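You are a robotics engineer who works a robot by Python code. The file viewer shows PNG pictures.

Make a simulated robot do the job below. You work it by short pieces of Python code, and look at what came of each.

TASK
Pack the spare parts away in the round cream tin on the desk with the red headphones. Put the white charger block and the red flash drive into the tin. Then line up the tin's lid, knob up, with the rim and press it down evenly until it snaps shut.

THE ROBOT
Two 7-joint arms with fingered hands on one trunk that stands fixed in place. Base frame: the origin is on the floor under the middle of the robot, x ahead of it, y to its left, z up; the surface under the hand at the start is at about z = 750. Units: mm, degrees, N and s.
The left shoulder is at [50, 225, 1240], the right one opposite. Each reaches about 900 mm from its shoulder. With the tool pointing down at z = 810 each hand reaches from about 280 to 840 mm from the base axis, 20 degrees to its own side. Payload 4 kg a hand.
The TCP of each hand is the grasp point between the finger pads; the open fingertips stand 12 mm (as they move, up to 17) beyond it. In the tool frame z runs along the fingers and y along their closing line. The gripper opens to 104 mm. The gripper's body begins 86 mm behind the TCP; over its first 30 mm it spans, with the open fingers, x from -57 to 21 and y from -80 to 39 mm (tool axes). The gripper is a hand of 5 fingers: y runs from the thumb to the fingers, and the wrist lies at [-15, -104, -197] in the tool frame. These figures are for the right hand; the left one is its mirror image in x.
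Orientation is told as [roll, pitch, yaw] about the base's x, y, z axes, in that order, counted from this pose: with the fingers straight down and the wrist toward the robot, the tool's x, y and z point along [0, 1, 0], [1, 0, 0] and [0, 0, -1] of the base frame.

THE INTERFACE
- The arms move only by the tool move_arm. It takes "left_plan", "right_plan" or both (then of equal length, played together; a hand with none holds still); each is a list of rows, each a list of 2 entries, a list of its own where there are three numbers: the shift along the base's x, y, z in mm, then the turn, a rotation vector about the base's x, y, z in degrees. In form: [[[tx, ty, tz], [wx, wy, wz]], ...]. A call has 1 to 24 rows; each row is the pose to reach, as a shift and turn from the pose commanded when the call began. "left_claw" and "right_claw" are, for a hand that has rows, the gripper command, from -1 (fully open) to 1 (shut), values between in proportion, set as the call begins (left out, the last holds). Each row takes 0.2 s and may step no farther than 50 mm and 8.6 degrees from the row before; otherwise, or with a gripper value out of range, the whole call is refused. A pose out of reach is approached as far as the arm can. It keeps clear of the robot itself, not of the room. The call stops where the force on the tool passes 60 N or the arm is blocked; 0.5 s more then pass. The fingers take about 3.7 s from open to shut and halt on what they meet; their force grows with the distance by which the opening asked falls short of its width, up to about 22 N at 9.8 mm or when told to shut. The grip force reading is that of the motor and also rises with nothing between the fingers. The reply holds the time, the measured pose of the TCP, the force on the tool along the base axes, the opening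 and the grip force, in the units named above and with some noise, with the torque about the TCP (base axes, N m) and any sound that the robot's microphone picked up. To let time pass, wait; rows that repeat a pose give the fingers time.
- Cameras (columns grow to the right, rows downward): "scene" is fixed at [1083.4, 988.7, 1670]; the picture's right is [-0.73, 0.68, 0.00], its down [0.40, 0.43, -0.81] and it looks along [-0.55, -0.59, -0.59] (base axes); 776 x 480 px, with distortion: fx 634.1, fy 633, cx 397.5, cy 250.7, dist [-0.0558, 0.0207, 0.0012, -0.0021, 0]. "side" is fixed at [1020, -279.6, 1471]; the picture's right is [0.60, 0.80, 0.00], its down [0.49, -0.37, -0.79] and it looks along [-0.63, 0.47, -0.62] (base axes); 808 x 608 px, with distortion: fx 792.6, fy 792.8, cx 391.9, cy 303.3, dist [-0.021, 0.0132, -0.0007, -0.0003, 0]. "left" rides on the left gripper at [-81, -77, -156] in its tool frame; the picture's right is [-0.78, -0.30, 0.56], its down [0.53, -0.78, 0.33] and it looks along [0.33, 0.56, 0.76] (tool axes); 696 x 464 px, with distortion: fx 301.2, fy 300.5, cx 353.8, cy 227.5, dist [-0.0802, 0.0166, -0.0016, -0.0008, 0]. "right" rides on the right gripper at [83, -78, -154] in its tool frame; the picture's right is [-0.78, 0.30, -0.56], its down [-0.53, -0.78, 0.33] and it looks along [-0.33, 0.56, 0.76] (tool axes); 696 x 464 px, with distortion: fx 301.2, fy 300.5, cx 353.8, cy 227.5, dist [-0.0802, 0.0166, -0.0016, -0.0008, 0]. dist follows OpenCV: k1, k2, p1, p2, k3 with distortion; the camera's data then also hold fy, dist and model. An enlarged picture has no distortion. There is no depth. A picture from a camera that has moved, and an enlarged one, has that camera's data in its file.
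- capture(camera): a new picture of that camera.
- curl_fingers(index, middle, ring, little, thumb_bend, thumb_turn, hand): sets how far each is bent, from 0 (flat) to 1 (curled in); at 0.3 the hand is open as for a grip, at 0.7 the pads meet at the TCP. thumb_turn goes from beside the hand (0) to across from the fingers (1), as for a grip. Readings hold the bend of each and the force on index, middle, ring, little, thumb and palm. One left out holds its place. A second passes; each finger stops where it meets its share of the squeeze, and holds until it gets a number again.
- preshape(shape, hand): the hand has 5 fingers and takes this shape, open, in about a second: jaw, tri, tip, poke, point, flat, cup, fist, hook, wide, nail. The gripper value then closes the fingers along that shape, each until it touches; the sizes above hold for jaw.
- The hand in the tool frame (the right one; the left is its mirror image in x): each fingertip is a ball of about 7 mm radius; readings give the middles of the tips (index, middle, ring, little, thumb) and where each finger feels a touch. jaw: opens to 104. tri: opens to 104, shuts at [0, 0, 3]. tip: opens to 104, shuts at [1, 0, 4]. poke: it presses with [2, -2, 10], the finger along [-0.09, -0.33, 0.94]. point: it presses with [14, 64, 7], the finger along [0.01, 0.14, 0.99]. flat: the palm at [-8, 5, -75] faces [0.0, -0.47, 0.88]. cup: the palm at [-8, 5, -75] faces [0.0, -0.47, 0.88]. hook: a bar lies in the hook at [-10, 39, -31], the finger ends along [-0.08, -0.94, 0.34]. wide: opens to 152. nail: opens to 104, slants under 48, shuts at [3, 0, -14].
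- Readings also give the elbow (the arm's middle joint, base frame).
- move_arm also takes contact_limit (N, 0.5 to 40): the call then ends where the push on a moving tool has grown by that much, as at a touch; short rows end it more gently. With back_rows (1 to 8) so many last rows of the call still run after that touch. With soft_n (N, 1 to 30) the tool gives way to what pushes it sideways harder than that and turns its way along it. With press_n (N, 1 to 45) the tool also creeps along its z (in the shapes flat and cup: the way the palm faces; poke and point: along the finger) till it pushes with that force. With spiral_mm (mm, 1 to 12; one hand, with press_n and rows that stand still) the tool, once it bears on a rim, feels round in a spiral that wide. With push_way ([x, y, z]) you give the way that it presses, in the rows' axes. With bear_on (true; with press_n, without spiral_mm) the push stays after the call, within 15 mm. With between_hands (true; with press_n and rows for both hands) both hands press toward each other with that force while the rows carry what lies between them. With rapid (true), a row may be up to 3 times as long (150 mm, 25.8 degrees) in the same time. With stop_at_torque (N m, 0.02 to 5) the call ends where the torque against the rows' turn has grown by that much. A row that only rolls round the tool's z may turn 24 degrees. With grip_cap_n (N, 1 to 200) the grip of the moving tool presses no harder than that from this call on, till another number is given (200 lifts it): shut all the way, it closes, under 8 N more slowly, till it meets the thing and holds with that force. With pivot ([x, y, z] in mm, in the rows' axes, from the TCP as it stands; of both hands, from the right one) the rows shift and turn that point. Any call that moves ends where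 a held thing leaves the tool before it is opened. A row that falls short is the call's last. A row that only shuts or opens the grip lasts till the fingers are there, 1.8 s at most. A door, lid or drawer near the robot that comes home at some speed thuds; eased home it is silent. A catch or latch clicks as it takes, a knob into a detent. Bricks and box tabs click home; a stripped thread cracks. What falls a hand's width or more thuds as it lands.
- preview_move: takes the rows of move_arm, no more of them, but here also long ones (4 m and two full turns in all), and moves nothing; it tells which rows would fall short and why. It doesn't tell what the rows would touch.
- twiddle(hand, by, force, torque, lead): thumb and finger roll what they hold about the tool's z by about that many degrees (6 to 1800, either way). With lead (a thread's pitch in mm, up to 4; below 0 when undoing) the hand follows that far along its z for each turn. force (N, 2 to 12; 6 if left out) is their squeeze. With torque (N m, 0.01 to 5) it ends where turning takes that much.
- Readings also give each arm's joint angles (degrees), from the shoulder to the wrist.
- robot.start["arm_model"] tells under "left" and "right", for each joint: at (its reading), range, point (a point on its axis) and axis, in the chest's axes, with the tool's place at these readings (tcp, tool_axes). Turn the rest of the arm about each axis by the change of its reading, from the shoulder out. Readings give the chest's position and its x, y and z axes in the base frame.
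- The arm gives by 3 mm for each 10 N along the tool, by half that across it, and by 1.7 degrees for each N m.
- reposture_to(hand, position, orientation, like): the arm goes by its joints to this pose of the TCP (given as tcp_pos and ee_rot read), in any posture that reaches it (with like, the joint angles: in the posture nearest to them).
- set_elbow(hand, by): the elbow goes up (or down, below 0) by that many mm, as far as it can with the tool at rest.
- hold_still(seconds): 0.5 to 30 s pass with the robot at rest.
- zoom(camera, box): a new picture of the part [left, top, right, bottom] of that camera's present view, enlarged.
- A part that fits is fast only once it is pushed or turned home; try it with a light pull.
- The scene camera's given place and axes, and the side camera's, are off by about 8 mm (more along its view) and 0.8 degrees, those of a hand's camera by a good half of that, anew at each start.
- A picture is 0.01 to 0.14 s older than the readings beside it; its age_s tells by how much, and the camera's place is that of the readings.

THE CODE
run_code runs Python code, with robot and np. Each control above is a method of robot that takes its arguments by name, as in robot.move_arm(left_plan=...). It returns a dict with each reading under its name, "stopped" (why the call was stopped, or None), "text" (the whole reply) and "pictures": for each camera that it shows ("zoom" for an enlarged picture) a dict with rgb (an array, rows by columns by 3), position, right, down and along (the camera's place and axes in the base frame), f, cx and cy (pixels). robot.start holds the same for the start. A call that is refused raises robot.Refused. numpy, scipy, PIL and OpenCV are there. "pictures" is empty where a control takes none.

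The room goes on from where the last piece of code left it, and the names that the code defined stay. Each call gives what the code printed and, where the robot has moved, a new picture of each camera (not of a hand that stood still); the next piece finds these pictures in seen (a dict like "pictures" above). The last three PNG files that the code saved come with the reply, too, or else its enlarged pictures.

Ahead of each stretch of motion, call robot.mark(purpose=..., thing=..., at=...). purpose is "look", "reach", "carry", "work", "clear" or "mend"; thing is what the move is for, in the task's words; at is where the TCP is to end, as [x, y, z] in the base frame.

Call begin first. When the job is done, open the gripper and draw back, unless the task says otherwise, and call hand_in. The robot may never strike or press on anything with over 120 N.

Request:
begin()

```text
The code runs in /workdir/runs/start0.
clock: 0.0
left_tcp_pos: [470.0, 431.7, 1116.0]
left_ee_rot: [0.0, 0.1, 23.6]
left_contact_force: [-0.5, -0.7, -0.3]
left_torque: [-0.04, -0.03, 0.0]
left_opening: 103.6
left_gripper_force: 0.1
left_shape: jaw
left_bend: [0.3, 0.3, 0.3, 0.3, 0.3, 0.97]
left_finger forces: [0.1, 0.0, 0.0, 0.0, 0.0, 0.0]
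left_fingertips: [[-5.9, 57.8, 2.9], [11.5, 59.3, 3.5], [28.4, 59.6, -0.6], [43.1, 57.0, -18.9], [-0.1, -59.4, 1.5]]
left_joint angles: [29.2, 69.3, -4.2, 120.4, 55.0, -99.1, 47.8]
left_elbow: [128.3, 550.6, 1142.4]
right_tcp_pos: [504.4, -0.1, 1053.1]
right_ee_rot: [0.0, 0.0, 23.7]
right_contact_force: [0.2, -0.5, -0.7]
right_torque: [-0.02, 0.0, 0.01]
right_opening: 103.8
right_gripper_force: 0.0
right_shape: jaw
right_bend: [0.3, 0.3, 0.3, 0.3, 0.3, 0.97]
right_finger forces: [0.0, 0.1, 0.1, 0.1, 0.1, 0.0]
right_fingertips: [[5.7, 58.0, 3.2], [-10.7, 58.9, 3.6], [-27.8, 58.9, -0.1], [-42.6, 57.1, -18.7], [0.0, -58.7, 2.1]]
right_joint angles: [105.1, 28.4, -105.2, 114.3, 63.1, -61.9, 72.5]
right_elbow: [355.4, -377.8, 1319.9]
chest position: [-0.2, -0.5, 1239.4]
chest axes: [[1.0, 0.0, 0.0], [0.0, 1.0, 0.0], [0.0, 0.0, 1.0]]
at 0 s; pictures: scene, right, left, side
```

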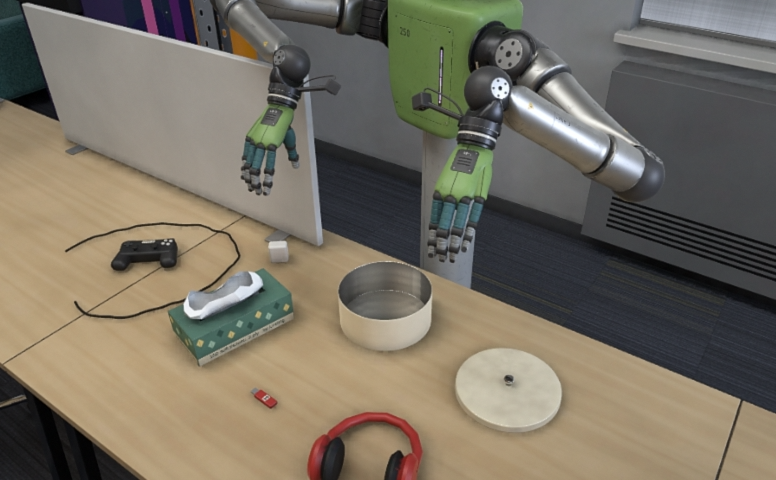

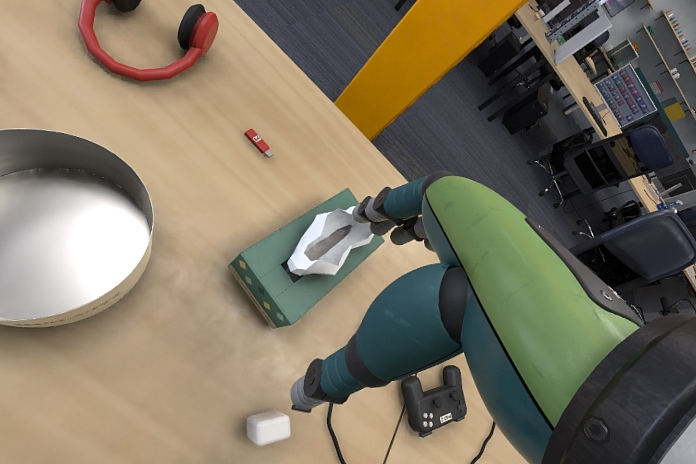

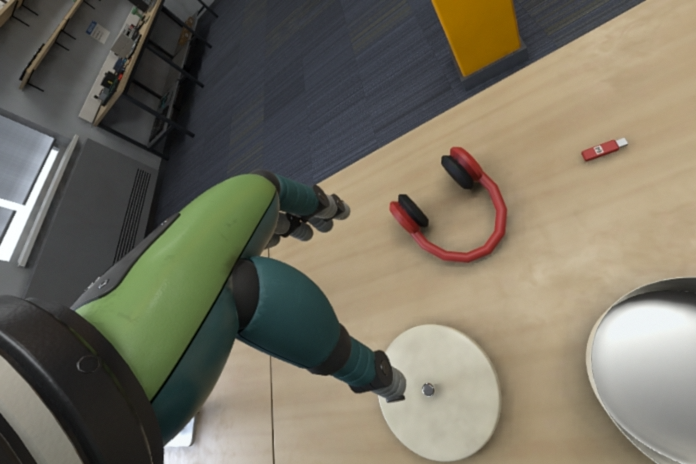

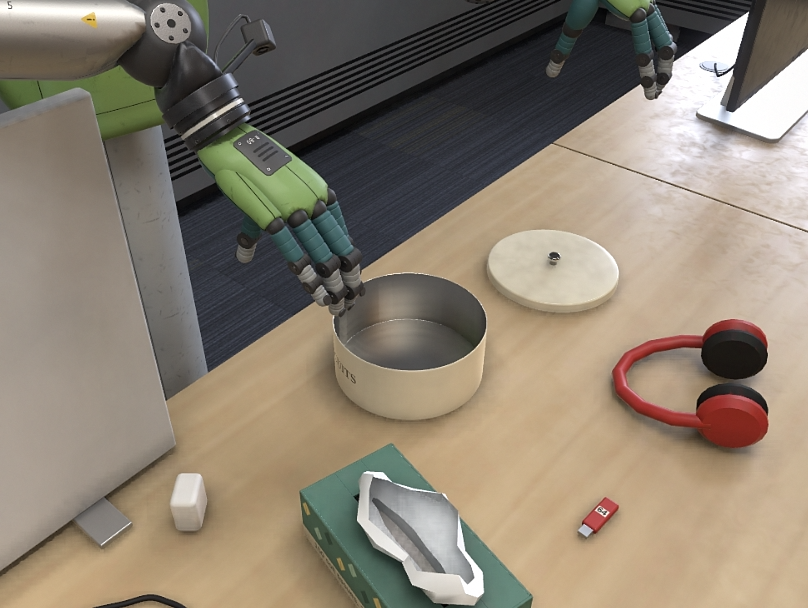

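```python
import numpy as np, cv2
from PIL import Image
print(robot.start.keys())
for k,v in robot.start['pictures'].items():
    print(k,{kk:(vv if kk!='rgb' else vv.shape) for kk,vv in v.items()})
print(robot.start['arm_model'])
Z={}
def zoom(cam,box,name):
    r=robot.zoom(camera=cam,box=box)
    p=r['pictures']['zoom']; Z[name]=p
    Image.fromarray(p['rgb']).save(name+'.png')
    print(name,{kk:(vv if kk!='rgb' else vv.shape) for kk,vv in p.items()})
    return p
zoom('side',[130,450,250,550],'side_ch')
zoom('scene',[235,215,325,285],'scene_ch')
zoom('right',[220,385,320,464],'right_ch')
```

```text
dict_keys(['stopped', 'text', 'clock', 'left_tcp_pos', 'left_ee_rot', 'left_contact_force', 'left_torque', 'left_opening', 'left_gripper_force', 'left_shape', 'left_bend', 'left_finger forces', 'left_fingertips', 'left_joint angles', 'left_elbow', 'right_tcp_pos', 'right_ee_rot', 'right_contact_force', 'right_torque', 'right_opening', 'right_gripper_force', 'right_shape', 'right_bend', 'right_finger forces', 'right_fingertips', 'right_joint angles', 'right_elbow', 'chest position', 'chest axes', 'pictures', 'arm_model'])
scene {'position': array([1083.4,  988.7, 1670. ]), 'right': array([-0.7329,  0.6803,  0.    ]), 'down': array([ 0.3991,  0.4299, -0.8099]), 'along': array([-0.551 , -0.5936, -0.5866]), 'f': 634.1, 'cx': 397.5, 'cy': 250.7, 'fy': 633.0, 'dist': array([-0.0558,  0.0207,  0.0012, -0.0021,  0.    ]), 'model': 'radial', 'age_s': 0.113, 'rgb': (480, 776, 3)}
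right {'position': array([ 401.3,   45.2, 1206.7]), 'right': array([ 0.5819, -0.5927,  0.5569]), 'down': array([-0.4975, -0.8011, -0.3327]), 'along': array([ 0.6432, -0.0834, -0.761 ]), 'f': 301.2, 'cx': 353.8, 'cy': 227.5, 'fy': 300.5, 'dist': array([-0.0802,  0.0166, -0.0016, -0.0008,  0.    ]), 'model': 'radial', 'age_s': 0.104, 'rgb': (464, 696, 3)}
left {'position': array([ 432.9,  326.6, 1271.2]), 'right': array([ 0.0413, -0.8295, -0.557 ]), 'down': array([-0.926 ,  0.1777, -0.3331]), 'along': array([ 0.3753,  0.5295, -0.7608]), 'f': 301.2, 'cx': 353.8, 'cy': 227.5, 'fy': 300.5, 'dist': array([-0.0802,  0.0166, -0.0016, -0.0008,  0.    ]), 'model': 'radial', 'age_s': 0.115, 'rgb': (464, 696, 3)}
side {'position': array([1020. , -279.6, 1471. ]), 'right': array([0.6013, 0.799 , 0.    ]), 'down': array([ 0.4917, -0.37  , -0.7882]), 'along': array([-0.6298,  0.474 , -0.6154]), 'f': 792.6, 'cx': 391.9, 'cy': 303.3, 'fy': 792.8, 'dist': array([-0.021 ,  0.0132, -0.0007, -0.0003,  0.    ]), 'model': 'radial', 'age_s': 0.111, 'rgb': (608, 808, 3)}
{'left': {'at': [29.24, 69.28, -4.18, 120.37, 55.03, -99.08, 47.81], 'range': [[-66.0, 170.0], [-23.0, 147.0], [-147.0, 147.0], [2.0, 144.0], [-164.0, 164.0], [-115.0, 115.0], [-172.0, 172.0]], 'point': [[50.0, 155.0, 0.0], [50.0, 225.0, 0.0], [68.2, 323.2, -32.4], [128.6, 551.8, -99.5], [213.8, 515.4, -45.0], [369.1, 404.3, 72.8], [399.4, 417.7, 28.9]], 'axis': [[0.0, -1.0, 0.0], [0.8726, 0.0, 0.4885], [-0.1728, -0.9353, 0.3087], [0.3922, -0.3528, -0.8495], [-0.6922, 0.4951, -0.5251], [-0.2718, -0.8529, -0.4458], [-0.551, -0.2419, 0.7987]], 'slides': [False, False, False, False, False, False, False], 'tcp': [470.8, 432.6, -124.4], 'tool_axes': [[-0.402, 0.9156, 0.0], [0.9156, 0.402, 0.0], [0.0, 0.0, -1.0]]}, 'right': {'at': [105.14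, 28.38, -105.17, 114.31, 63.13, -61.94, 72.45], 'range': [[-66.0, 170.0], [-23.0, 147.0], [-147.0, 147.0], [2.0, 144.0], [-164.0, 164.0], [-115.0, 115.0], [-172.0, 172.0]], 'point': [[50.0, -155.0, 0.0], [50.0, -225.0, 0.0], [139.2, -274.9, 24.1], [357.5, -374.4, 77.8], [389.4, -273.7, 58.1], [415.5, -56.1, 9.7], [445.8, -42.8, -34.2]], 'axis': [[0.0, -1.0, 0.0], [0.2612, 0.0, -0.9653], [0.8492, -0.4754, 0.2298], [-0.132, 0.2302, 0.9641], [0.1163, 0.9695, -0.2156], [0.8185, 0.0294, 0.5738], [0.5512, 0.2415, -0.7987]], 'slides': [False, False, False, False, False, False, False], 'tcp': [505.2, -0.5, -187.5], 'tool_axes': [[-0.4013, 0.916, 0.0], [0.916, 0.4013, 0.0], [0.0, 0.0, -1.0]]}}
side_ch {'position': array([1020. , -279.6, 1471. ]), 'right': array([0.6013, 0.799 , 0.    ]), 'down': array([ 0.4917, -0.37  , -0.7882]), 'along': array([-0.6298,  0.474 , -0.6154]), 'f': 4789.0, 'cx': 1627.4, 'cy': -887.9, 'age_s': 0.111, 'rgb': (609, 808, 3)}
scene_ch {'position': array([1083.4,  988.7, 1670. ]), 'right': array([-0.7329,  0.6803,  0.    ]), 'down': array([ 0.3991,  0.4299, -0.8099]), 'along': array([-0.551 , -0.5936, -0.5866]), 'f': 4336.8, 'cx': 1192.6, 'cy': 245.4, 'age_s': 0.113, 'rgb': (481, 776, 3)}
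right_ch {'position': array([ 401.3,   45.2, 1206.7]), 'right': array([ 0.5819, -0.5927,  0.5569]), 'down': array([-0.4975, -0.8011, -0.3327]), 'along': array([ 0.6432, -0.0834, -0.761 ]), 'f': 1517.6, 'cx': 793.8, 'cy': -816.2, 'age_s': 0.104, 'rgb': (460, 696, 3)}
at 0 s; pictures: side_ch.png, scene_ch.png, right_ch.png
```

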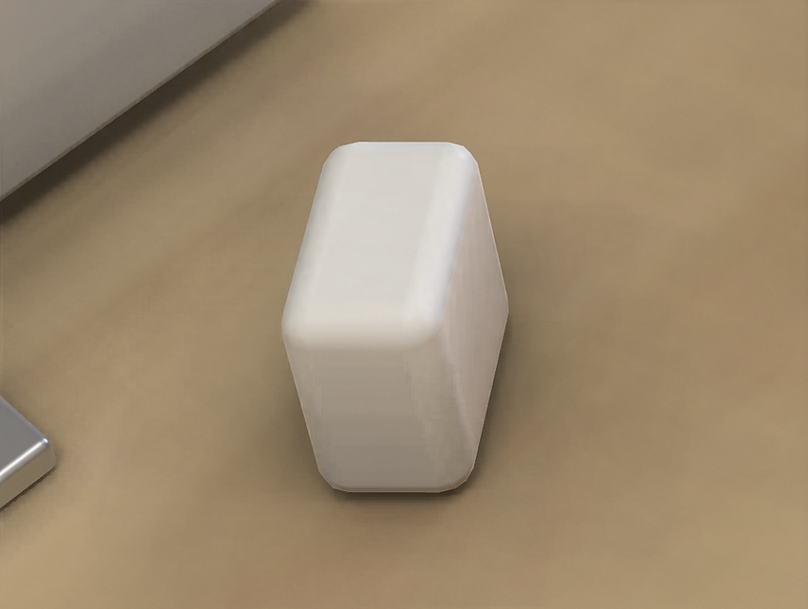

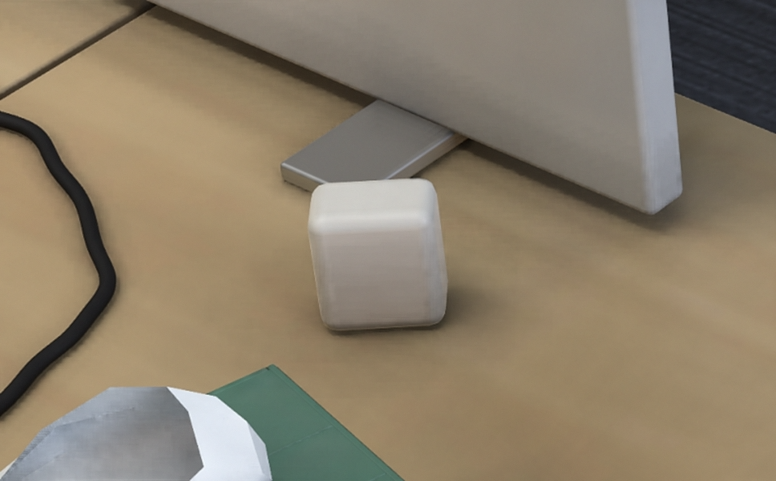

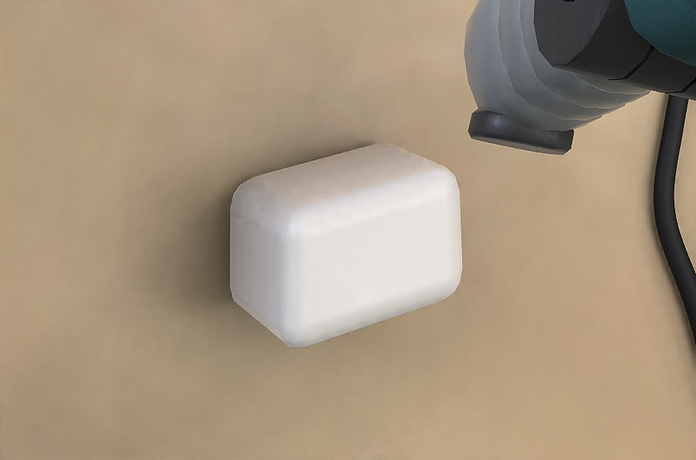

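```python
zoom('side',[550,480,650,555],'side_fd')
zoom('right',[220,115,300,170],'right_fd')
zoom('left',[565,122,645,177],'left_fd')
zoom('scene',[225,373,305,423],'scene_fd')
ims=[Image.fromarray(Z[n]['rgb']) for n in ['side_fd','right_fd','left_fd','scene_fd']]
W=Image.new('RGB',(1616,1220))
for i,im in enumerate(ims): W.paste(im,((i%2)*808,(i//2)*610))
W.save('m.png')
```

```text
side_fd {'position': array([1020. , -279.6, 1471. ]), 'right': array([0.6013, 0.799 , 0.    ]), 'down': array([ 0.4917, -0.37  , -0.7882]), 'along': array([-0.6298,  0.474 , -0.6154]), 'f': 6351.8, 'cx': -1270.0, 'cy': -1418.3, 'age_s': 0.111, 'rgb': (609, 808, 3)}
right_fd {'position': array([ 401.3,   45.2, 1206.7]), 'right': array([ 0.5819, -0.5927,  0.5569]), 'down': array([-0.4975, -0.8011, -0.3327]), 'along': array([ 0.6432, -0.0834, -0.761 ]), 'f': 2406.1, 'cx': 1111.3, 'cy': 921.6, 'age_s': 0.104, 'rgb': (460, 696, 3)}
left_fd {'position': array([ 432.9,  326.6, 1271.2]), 'right': array([ 0.0413, -0.8295, -0.557 ]), 'down': array([-0.926 ,  0.1777, -0.3331]), 'along': array([ 0.3753,  0.5295, -0.7608]), 'f': 2216.3, 'cx': -1620.9, 'cy': 840.8, 'age_s': 0.115, 'rgb': (460, 696, 3)}
scene_fd {'position': array([1083.4,  988.7, 1670. ]), 'right': array([-0.7329,  0.6803,  0.    ]), 'down': array([ 0.3991,  0.4299, -0.8099]), 'along': array([-0.551 , -0.5936, -0.5866]), 'f': 6007.6, 'cx': 1647.6, 'cy': -1163.1, 'age_s': 0.113, 'rgb': (481, 776, 3)}
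at 0 s; pictures: left_fd.png, scene_fd.png, m.png
```

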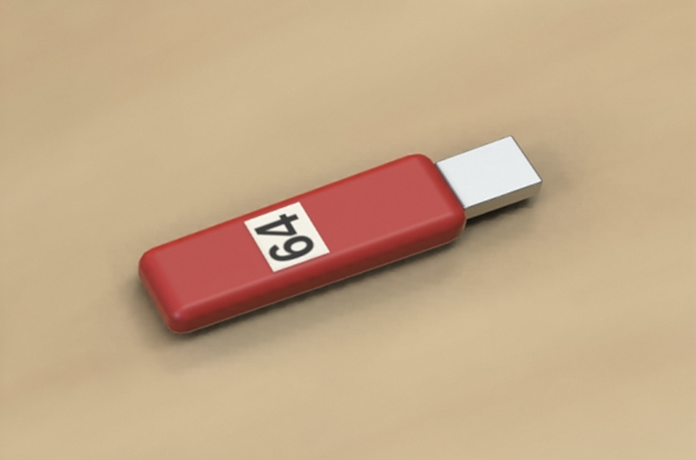

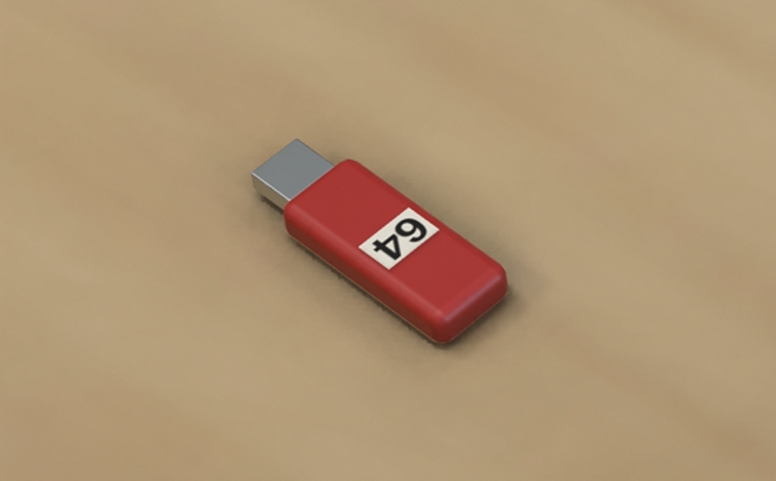

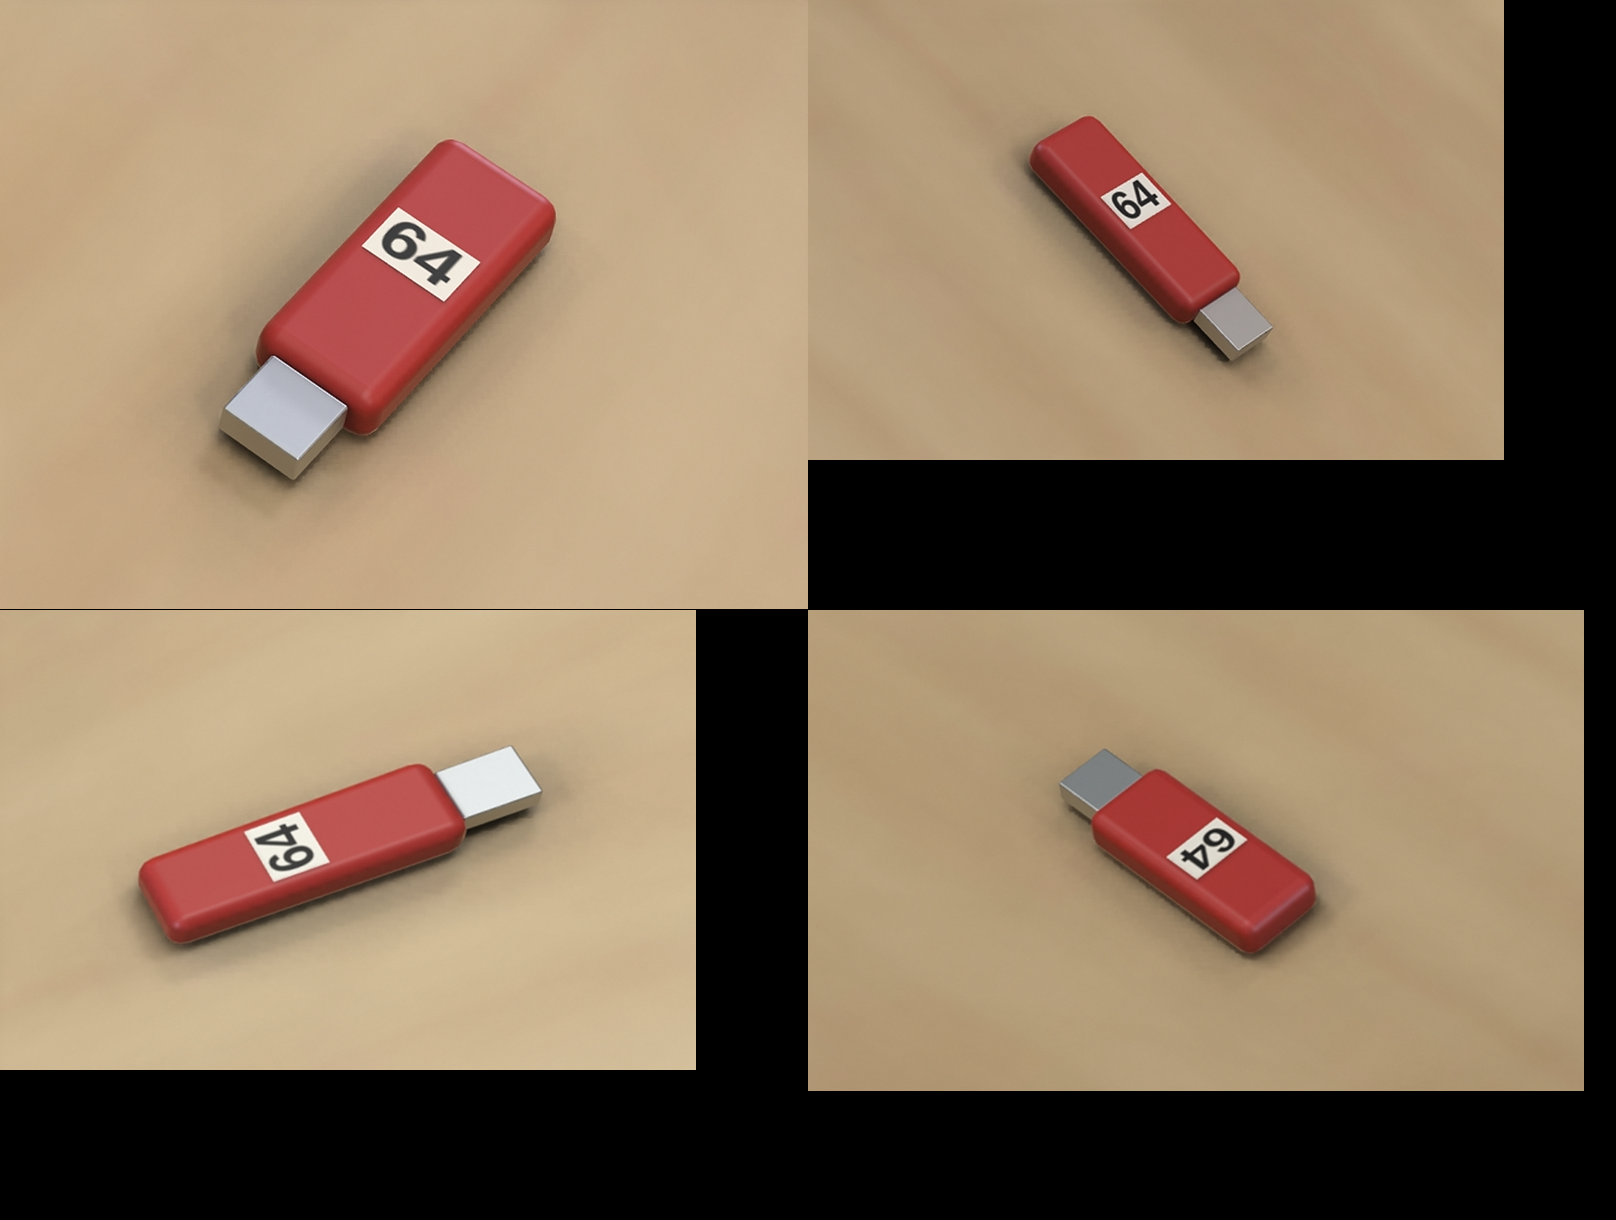

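```python
zoom('side',[475,210,635,330],'side_lid')
zoom('scene',[435,340,585,440],'scene_lid')
zoom('left',[330,314,555,464],'left_lid')
```

```text
side_lid {'position': array([1020. , -279.6, 1471. ]), 'right': array([0.6013, 0.799 , 0.    ]), 'down': array([ 0.4917, -0.37  , -0.7882]), 'along': array([-0.6298,  0.474 , -0.6154]), 'f': 3988.9, 'cx': -418.4, 'cy': 472.0, 'age_s': 0.111, 'rgb': (609, 808, 3)}
scene_lid {'position': array([1083.4,  988.7, 1670. ]), 'right': array([-0.7329,  0.6803,  0.    ]), 'down': array([ 0.3991,  0.4299, -0.8099]), 'along': array([-0.551 , -0.5936, -0.5866]), 'f': 2993.5, 'cx': -148.3, 'cy': -422.8, 'age_s': 0.113, 'rgb': (481, 776, 3)}
left_lid {'position': array([ 432.9,  326.6, 1271.2]), 'right': array([ 0.0413, -0.8295, -0.557 ]), 'down': array([-0.926 ,  0.1777, -0.3331]), 'along': array([ 0.3753,  0.5295, -0.7608]), 'f': 812.1, 'cx': 86.6, 'cy': -235.9, 'age_s': 0.115, 'rgb': (460, 696, 3)}
at 0 s; pictures: side_lid.png, scene_lid.png, left_lid.png
```

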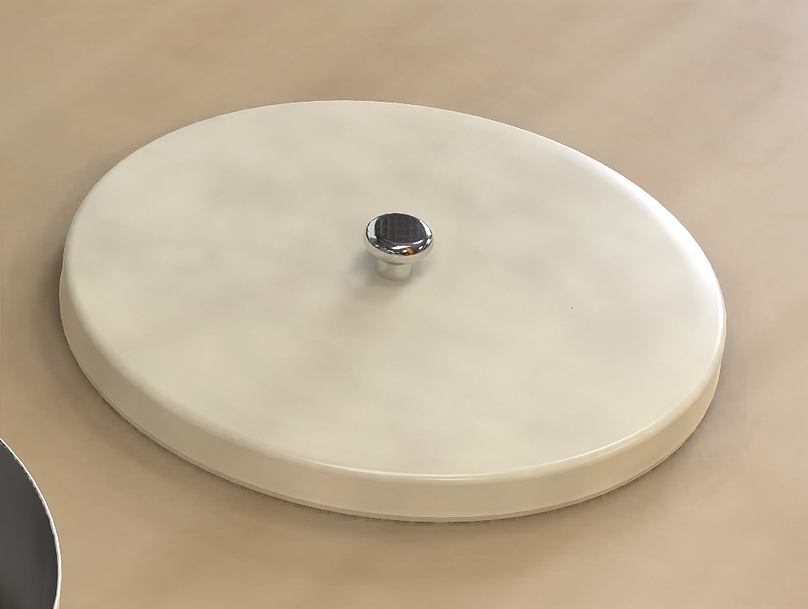

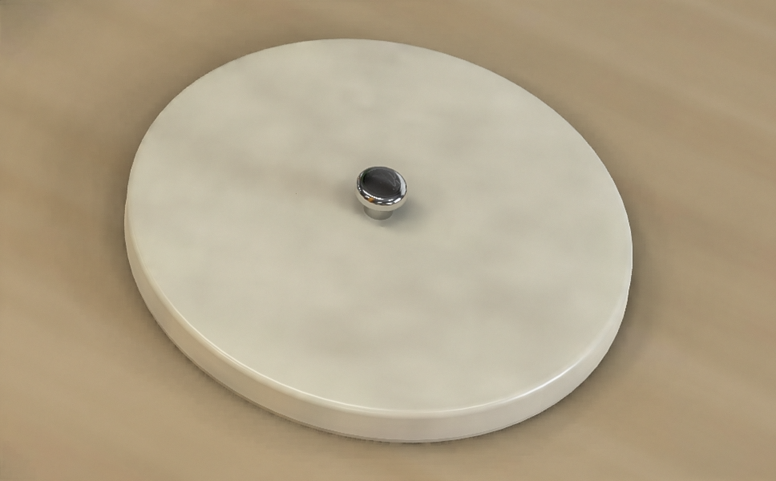

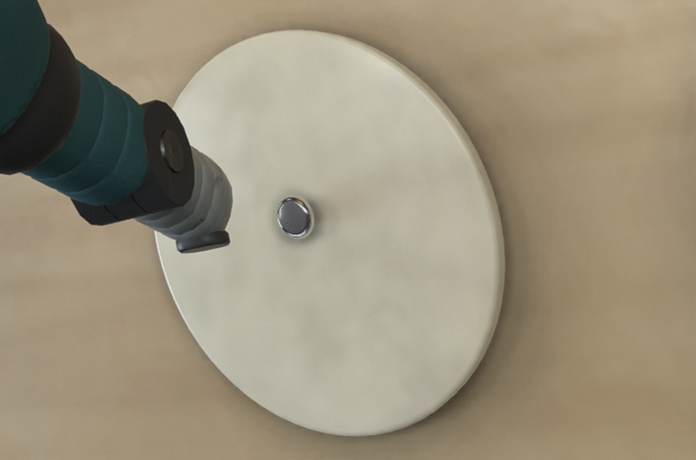

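```python
zoom('side',[300,260,520,425],'side_tin')
zoom('scene',[305,255,465,355],'scene_tin')
zoom('right',[0,115,330,335],'right_tin')
```

```text
side_tin {'position': array([1020. , -279.6, 1471. ]), 'right': array([0.6013, 0.799 , 0.    ]), 'down': array([ 0.4917, -0.37  , -0.7882]), 'along': array([-0.6298,  0.474 , -0.6154]), 'f': 2907.3, 'cx': 337.3, 'cy': 160.4, 'age_s': 0.111, 'rgb': (609, 808, 3)}
scene_tin {'position': array([1083.4,  988.7, 1670. ]), 'right': array([-0.7329,  0.6803,  0.    ]), 'down': array([ 0.3991,  0.4299, -0.8099]), 'along': array([-0.551 , -0.5936, -0.5866]), 'f': 3037.6, 'cx': 447.5, 'cy': -20.5, 'age_s': 0.113, 'rgb': (481, 776, 3)}
right_tin {'position': array([ 401.3,   45.2, 1206.7]), 'right': array([ 0.5819, -0.5927,  0.5569]), 'down': array([-0.4975, -0.8011, -0.3327]), 'along': array([ 0.6432, -0.0834, -0.761 ]), 'f': 572.2, 'cx': 739.4, 'cy': 232.9, 'age_s': 0.104, 'rgb': (460, 696, 3)}
at 0 s; pictures: side_tin.png, scene_tin.png, right_tin.png
```

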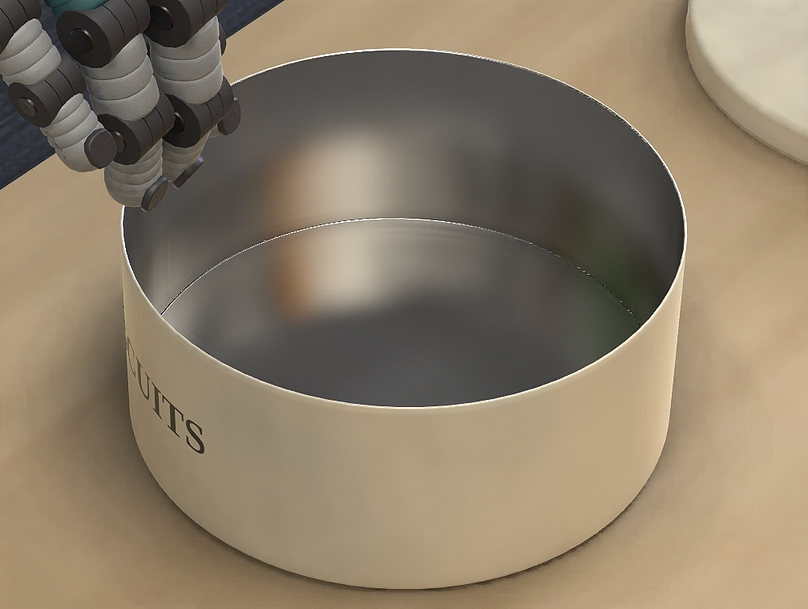

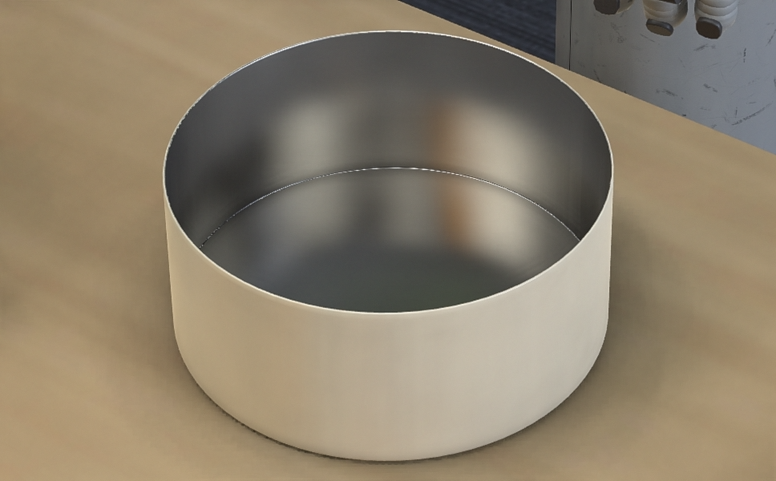

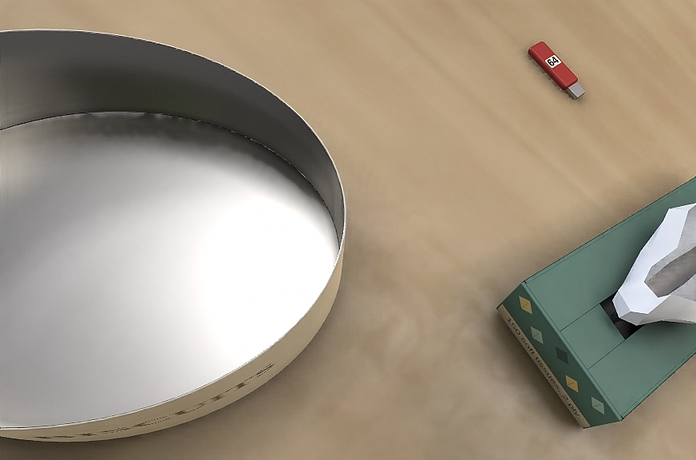

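```python
from scipy.spatial.transform import Rotation as Rot
from scipy.optimize import least_squares
OFF={c:np.zeros(6) for c in ['scene','side','left','right']}
def camof(n): return n.split('_')[0]
def pose(n,off=None):
    p=Z[n]; o=(off or OFF)[camof(n)]
    R=np.array([p['right'],p['down'],p['along']]).T
    return p['position']+R@o[:3], R@Rot.from_rotvec(np.radians(o[3:])).as_matrix()
def proj(n,X,off=None):
    p=Z[n]; c,R=pose(n,off); x=(np.atleast_2d(X)-c)@R
    u=x[:,0]/x[:,2]; v=x[:,1]/x[:,2]
    if 'dist' in p:
        k1,k2,p1,p2,k3=p['dist']; r2=u*u+v*v; d=1+k1*r2+k2*r2*r2
        u,v=u*d+2*p1*u*v+p2*(r2+2*u*u), v*d+p1*(r2+2*v*v)+2*p2*u*v
    return np.stack([p['f']*u+p['cx'],p.get('fy',p['f'])*v+p['cy']],1)
def ray(n,uv,off=None):
    p=Z[n]; c,R=pose(n,off); uv=np.atleast_2d(np.array(uv,float))
    K=np.array([[p['f'],0,p['cx']],[0,p.get('fy',p['f']),p['cy']],[0,0,1]])
    xy=cv2.undistortPoints(uv[:,None,:],K,np.array(p.get('dist',np.zeros(5)),float))[:,0]
    d=np.c_[xy,np.ones(len(xy))]@R.T
    return c,d/np.linalg.norm(d,axis=1)[:,None]
def onz(n,uv,z,off=None):
    c,d=ray(n,uv,off); return c+d*((z-c[2])/d[:,2])[:,None]
def tri(obs):
    A=np.zeros((3,3));b=np.zeros(3);L=[]
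    for n,uv in obs.items():
        c,d=ray(n,uv); d=d[0]; M=np.eye(3)-np.outer(d,d); A+=M;b+=M@c;L.append((M,c))
    X=np.linalg.solve(A,b); return X,[round(float(np.linalg.norm(M@(X-c))),1) for M,c in L]
np.set_printoptions(precision=1,suppress=True)
for k,v in robot.start['pictures'].items(): Z[k+'_0']=v
PTS={
'TL':{'side_fd':(398,207),'right_fd':(293,196),'left_fd':(274,272),'scene_fd':(439,230)},
'TR':{'side_fd':(480,263),'right_fd':(335,173),'left_fd':(244,221),'scene_fd':(389,269)},
'BR':{'side_fd':(444,301),'right_fd':(363,204),'left_fd':(299,202),'scene_fd':(358,246)},
'BL':{'side_fd':(362,245),'right_fd':(321,229),'left_fd':(329,252),'scene_fd':(409,208)},
'PL':{'side_fd':(224,408),'right_fd':(431,349),'left_fd':(542,181),'scene_fd':(297,139)},
'PR':{'side_fd':(298,459),'right_fd':(464,327),'left_fd':(512,136),'scene_fd':(252,172)},
'knob':{'side_lid':(399,229),'scene_lid':(381.5,182),'left_lid':(293,216)},
}
for k,o in PTS.items(): print(k,*tri(o))
import builtins
def zoom(cam,box,name,save=True):
    r=robot.zoom(camera=cam,box=[int(b) for b in box])
    p=r['pictures']['zoom']; Z[name]=p
    if save: Image.fromarray(p['rgb']).save(name+'.png')
    return p
zoom('side',[280,430,440,550],'side_box')
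zoom('scene',[160,260,320,370],'scene_box')
zoom('right',[200,180,425,335],'right_box')
zoom('left',[416,264,696,464],'left_tin',False)
```

```text
TL [717.5 234.7 756.2] [0.9, 1.3, 9.5, 8.0]
TR [730.4 236.4 756.2] [0.9, 1.2, 9.5, 8.1]
BR [731.6 227.6 756.3] [1.0, 1.3, 9.5, 7.9]
BL [718.7 225.9 756.1] [1.0, 1.4, 9.7, 8.0]
PL [724.2 192.8 753.5] [0.9, 1.0, 9.6, 8.4]
PR [735.6 194.4 753.6] [1.1, 1.1, 9.6, 8.2]
knob [369.4 523.3 776.3] [4.8, 5.0, 7.6]
at 0 s; pictures: side_box.png, scene_box.png, right_box.png
```

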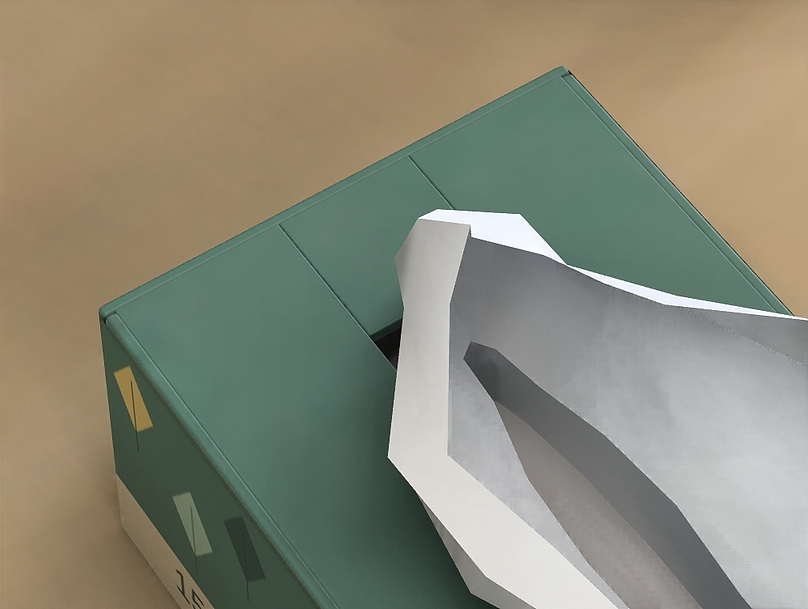

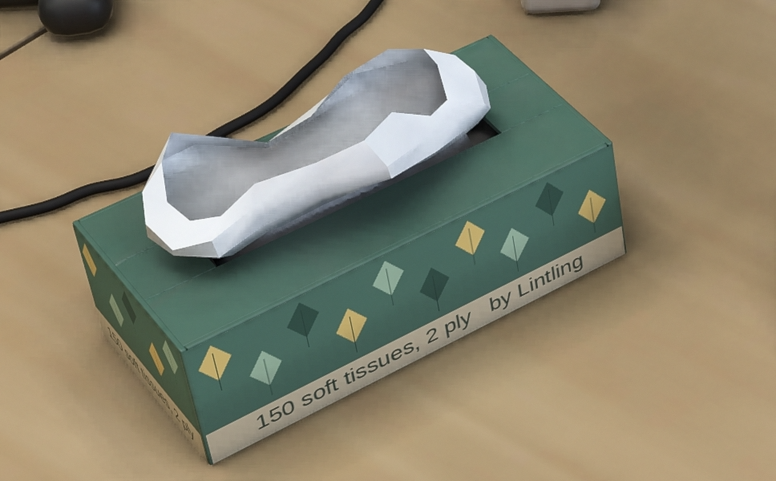

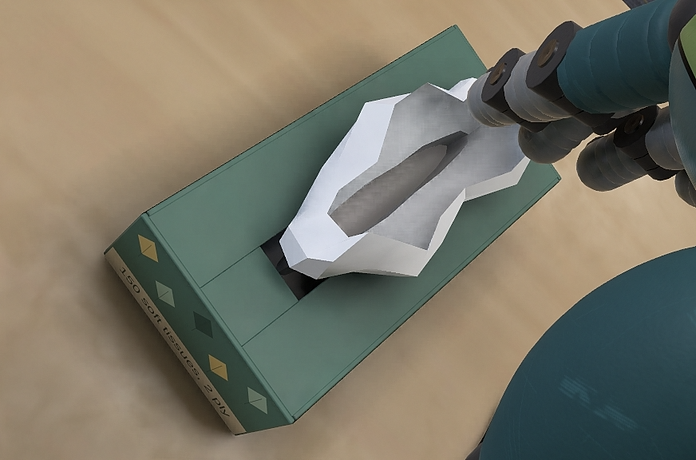

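```python
Image.fromarray(Z['left_tin']['rgb']).save('left_tin.png')
zoom('side',[520,0,700,135],'side_lh')
zoom('scene',[400,190,520,270],'scene_lh')
```

```text
at 0 s; pictures: left_tin.png, side_lh.png, scene_lh.png
```

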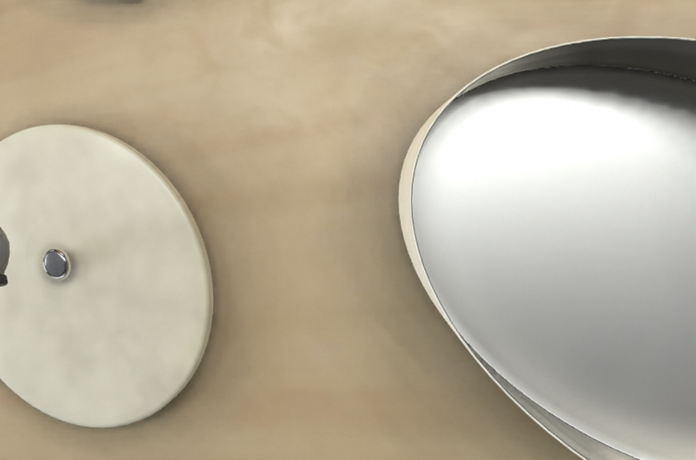

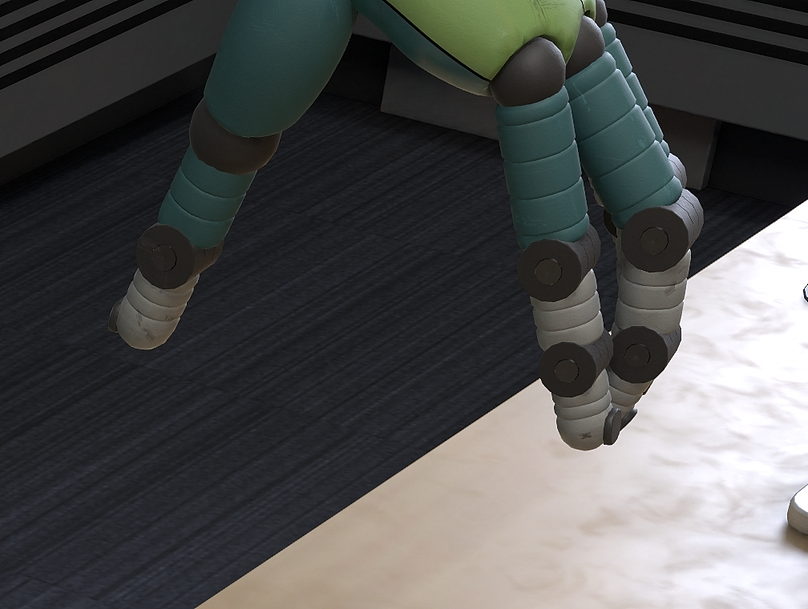

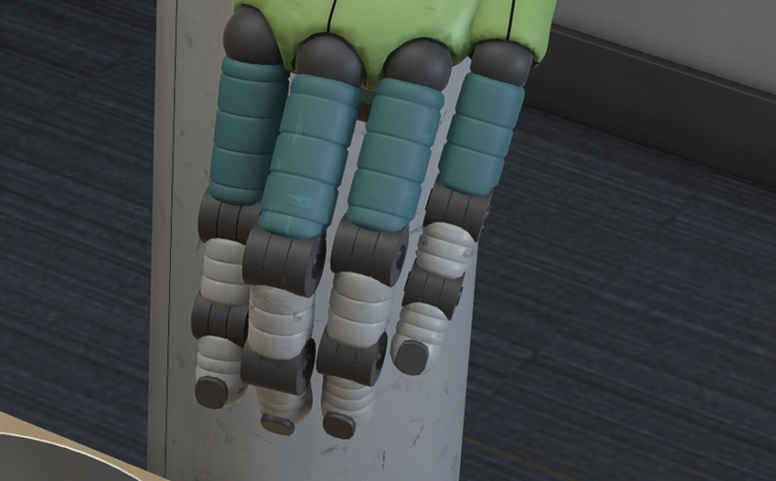

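```python
R0=np.array([[0,1,0],[1,0,0],[0,0,-1.]]).T
def Rtool(rpy): return Rot.from_euler('xyz',rpy,degrees=True).as_matrix()@R0
def tips(r,h): return np.array(r[h+'_tcp_pos'])+np.array(r[h+'_fingertips'])@Rtool(r[h+'_ee_rot']).T
S=robot.start
PTS.update({'A':{'side_box':(568,70),'scene_box':(609,144),'right_box':(145,214)},
'B':{'side_box':(103,316),'scene_box':(491,37),'right_box':(293,420)},
'C':{'scene_box':(185,349),'right_box':(456,25)},
'D':{'scene_box':(75,223),'right_box':(560,179)}})
tl=tips(S,'left'); tr=tips(S,'right')
KNOWN=[('side_lh',(145,322),tl[4]),('side_lh',(584,423),tl[0]),('scene_lh',(221,383),tl[0]),('scene_lh',(416,350),tl[3]),('scene_lh',(347,408),tl[2]),('scene_lh',(285,403),tl[1]),
('side_tin',(132,182),tr[2]),('side_tin',(82,145),tr[3])]
for n,uv,X in KNOWN: print(n,uv,proj(n,X))
CIR={'rim':{'side_tin':[(400,48.5),(686,232),(410,408),(122,222),(160,314),(640,326),(250,77),(600,103)],
 'scene_tin':[(390,31),(164,172),(612,170),(388,313),(201,250),(582,241)],
 'right_tin':[(40,29.5),(345.5,210),(340,247),(2,428),(200,57),(200,388)],
 'left_tin':[(655,37),(412,200),(455,97),(583,459)]},
 'tinbot':{'side_tin':[(400,589),(200,526),(600,528)],'scene_tin':[(390,461),(230,416),(550,419)]},
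 'lidbot':{'side_lid':[(440,522),(200,471),(100,393),(650,470),(300,504),(550,511)],'scene_lid':[(415,443),(250,403),(550,405),(170,337)]}}
from scipy.ndimage import map_coordinates, gaussian_filter
def circ(c,r,n=180):
    t=np.linspace(0,2*np.pi,n,endpoint=False); return np.c_[c[0]+r*np.cos(t),c[1]+r*np.sin(t),np.full(n,c[2])]
CI={'rim':[400,240,830,95],'tinbot':[400,240,750,95],'lidbot':[369,523,750,97]}
ZT=[750,3]
def BA():
    cams=list(OFF); pk=list(PTS); ck=list(CIR)
    x0=np.r_[np.concatenate([OFF[c] for c in cams]),np.concatenate([tri(PTS[k])[0] for k in pk]),np.concatenate([CI[k] for k in ck])]
    def un(x): return {c:x[6*i:6*i+6] for i,c in enumerate(cams)},{k:x[24+3*i:27+3*i] for i,k in enumerate(pk)},{k:x[24+3*len(pk)+4*i:28+3*len(pk)+4*i] for i,k in enumerate(ck)}
    def f(x):
        off,P,C=un(x); r=[]
        for c in cams:
            s=1 if c in('scene','side') else .55
            r+=list(off[c]/(s*np.array([4.5,4.5,8,.46,.46,.46])))
        def e(n,uv,X,s): return list((proj(n,X,off)[0]-uv)/Z[n]['f']*np.dot(X-Z[n]['position'],Z[n]['along'])/s)
        for k in pk:
            for n,uv in PTS[k].items(): r+=e(n,uv,P[k],1.2 if k in('TL','TR','BR','BL','PL','PR') else .7)
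        for n,uv,X in KNOWN: r+=e(n,uv,X,1.3)
        for k in ck:
            for n,uv in CIR[k].items():
                q=onz(n,uv,C[k][2],off); r+=list((np.linalg.norm(q[:,:2]-C[k][:2],axis=1)-C[k][3])/(.6*max(1,np.sqrt(len(uv)/8))))
        r+=list((C['rim'][:2]-C['tinbot'][:2])/.2)+[(C['rim'][3]-C['tinbot'][3])/.5]+list((C['lidbot'][:2]-P['knob'][:2])/.2)+[(C['lidbot'][2]-C['tinbot'][2])/1,(C['lidbot'][2]-ZT[0])/ZT[1]]
        r+=[(P[a][2]-P['A'][2])/.7 for a in 'BCD']
        return np.array(r)
    s=least_squares(f,x0,loss='soft_l1',f_scale=2); off,P,C=un(s.x)
    OFF.update(off); CI.update(C)
    print('rms',np.sqrt(np.mean(s.fun**2)),'max',np.abs(s.fun).max())
    for c in cams: print(c,[round(float(v),2) for v in off[c]])
    print(P);print(C); return P,C
P,C=BA()
for k,o in PTS.items(): print(k,*tri(o))
for n,uv,X in KNOWN: print(n,uv,proj(n,X))
```

```text
side_lh (145, 322) [[137.  325.8]]
side_lh (584, 423) [[575.4 429.1]]
scene_lh (221, 383) [[180.  351.3]]
scene_lh (416, 350) [[370.3 323.9]]
scene_lh (347, 408) [[306.6 376. ]]
scene_lh (285, 403) [[242.6 372.7]]
side_tin (132, 182) [[125.5 182.2]]
side_tin (82, 145) [[ 79.4 150.5]]
rms 0.5634424287825308 max 3.3939144791265363
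scene [-3.43, -1.03, 4.78, 0.38, -0.4, -0.09]
side [-3.0, -2.07, 2.11, -0.19, 0.12, 0.02]
left [-0.64, 1.53, 2.5, -0.09, -0.12, -0.06]
right [4.37, -0.15, 5.95, 0.1, 0.01, -0.12]
{'TL': array([718.7, 230.7, 760.6]), 'TR': array([731.6, 232.5, 760.6]), 'BR': array([732.8, 223.7, 760.7]), 'BL': array([719.9, 221.9, 760.5]), 'PL': array([725.6, 189.1, 758. ]), 'PR': array([736.9, 190.7, 758. ]), 'knob': array([373.7, 515.3, 785.1]), 'A': array([554.1,  69.7, 822.4]), 'B': array([549.1, -43.6, 822.1]), 'C': array([774.3,  60.5, 822.8]), 'D': array([770.5, -53. , 822. ])}
{'rim': array([409.3, 207.2, 836.2,  96.9]), 'tinbot': array([409.2, 207.2, 751.8,  96.9]), 'lidbot': array([373.7, 515.3, 751.2,  99.2])}
TL [718.7 230.7 760.6] [0.1, 0.2, 0.2, 0.1]
TR [731.6 232.5 760.6] [0.1, 0.1, 0.1, 0.2]
BR [732.8 223.7 760.7] [0.2, 0.1, 0.1, 0.2]
BL [719.9 222.  760.5] [0.1, 0.2, 0.1, 0.1]
PL [725.6 189.1 758. ] [0.2, 0.2, 0.1, 0.1]
PR [736.8 190.7 758. ] [0.3, 0.1, 0.0, 0.2]
knob [373.8 515.2 785.1] [0.3, 0.2, 0.3]
A [554.1  69.7 822.7] [0.4, 0.3, 0.5]
B [549.1 -43.6 821.8] [0.4, 0.5, 0.3]
C [774.2  60.7 823.2] [0.4, 0.4]
D [770.6 -53.1 821.6] [0.1, 0.1]
side_lh (145, 322) [[143.  318.5]]
side_lh (584, 423) [[583.  422.6]]
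scene_lh (221, 383) [[220.9 380.8]]
scene_lh (416, 350) [[412.8 353.7]]
scene_lh (347, 408) [[348.4 405.9]]
scene_lh (285, 403) [[283.9 402.4]]
side_tin (132, 182) [[132.  181.5]]
side_tin (82, 145) [[ 86. 150.]]
at 0 s; pictures: none, as the robot has not moved
```

```python
SIL={'side_ch':[(355,142),(445,142),(465,149),(477,165),(508,305),(474,470),(442,492),(342,492),(319,470),(283,325),(324,165),(336,149)],
'scene_ch':[(328,183),(418,178),(434,190),(447,280),(445,312),(428,325),(337,331),(322,318),(308,222),(311,196)],
'right_ch':[(378,143),(445,167),(459,190),(462,275),(445,300),(305,346),(288,346),(233,298),(230,205),(250,178)]}
from scipy.spatial import ConvexHull
sp=np.random.default_rng(0).normal(size=(300,3)); sp/=np.linalg.norm(sp,axis=1)[:,None]
def rbox(x):
    cx,cy,yaw,l,w,h,rr=x
    cs=np.array([[a*(l/2-rr),b*(w/2-rr),c*(h/2-rr)] for a in(-1,1) for b in(-1,1) for c in(-1,1)])
    pts=(cs[:,None]+rr*sp[None]).reshape(-1,3)
    return Rot.from_euler('z',yaw,degrees=True).apply(pts)+[cx,cy,751.5+h/2]
def f(x):
    X=rbox(x); r=[]
    for n,uv in SIL.items():
        E=ConvexHull(proj(n,X)).equations
        r+=list((np.array(uv)@E[:,:2].T+E[:,2]).max(1)/Z[n]['f']*np.dot(X[0]-Z[n]['position'],Z[n]['along']))
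    return r
s=least_squares(f,[430,-85,-45,45,28,45,4],diff_step=1e-3); print(s.x,np.abs(s.fun).max()); CH=s.x
print('divider bottom',tri({'side_0':(175,446),'scene_ch':(650,214)}))
print('divider top',tri({'side_0':(90,93),'scene_0':(305,80)}))
print(onz('side_0',[(103,546),(132,523),(75,520),(0,575)],755))
c,d=ray('side_0',[(90,93),(78,88),(0,113)]); 
for x in (340,350,360): print(c+d*((x-c[0])/d[:,0])[:,None])
zoom('side',[530,240,580,278],'side_knob'); zoom('scene',[485,365,535,396],'scene_knob')
zoom('scene',[220,20,420,260],'scene_div')
```

```text
[272.6 -32.2 -28.6 465.    4.7  47.8   6.5] 10.829774000949179
divider bottom (array([ 358.2, -104. ,  760.4]), [0.1, 0.1])
divider top (array([ 354.9,  -99.9, 1193.6]), [3.8, 3.8])
[[ 436.6 -223.7  755. ]
 [ 427.2 -187.5  755. ]
 [ 386.3 -235.7  755. ]
 [ 406.9 -321.2  755. ]]
[[ 340.   -96.7 1191.5]
 [ 340.  -105.6 1198.3]
 [ 340.  -171.8 1193.8]]
[[ 350.   -99.4 1195.6]
 [ 350.  -108.2 1202.3]
 [ 350.  -173.4 1197.9]]
[[ 360.  -102.2 1199.8]
 [ 360.  -110.8 1206.4]
 [ 360.  -175.  1202. ]]
at 0 s; pictures: side_knob.png, scene_knob.png, scene_div.png
```

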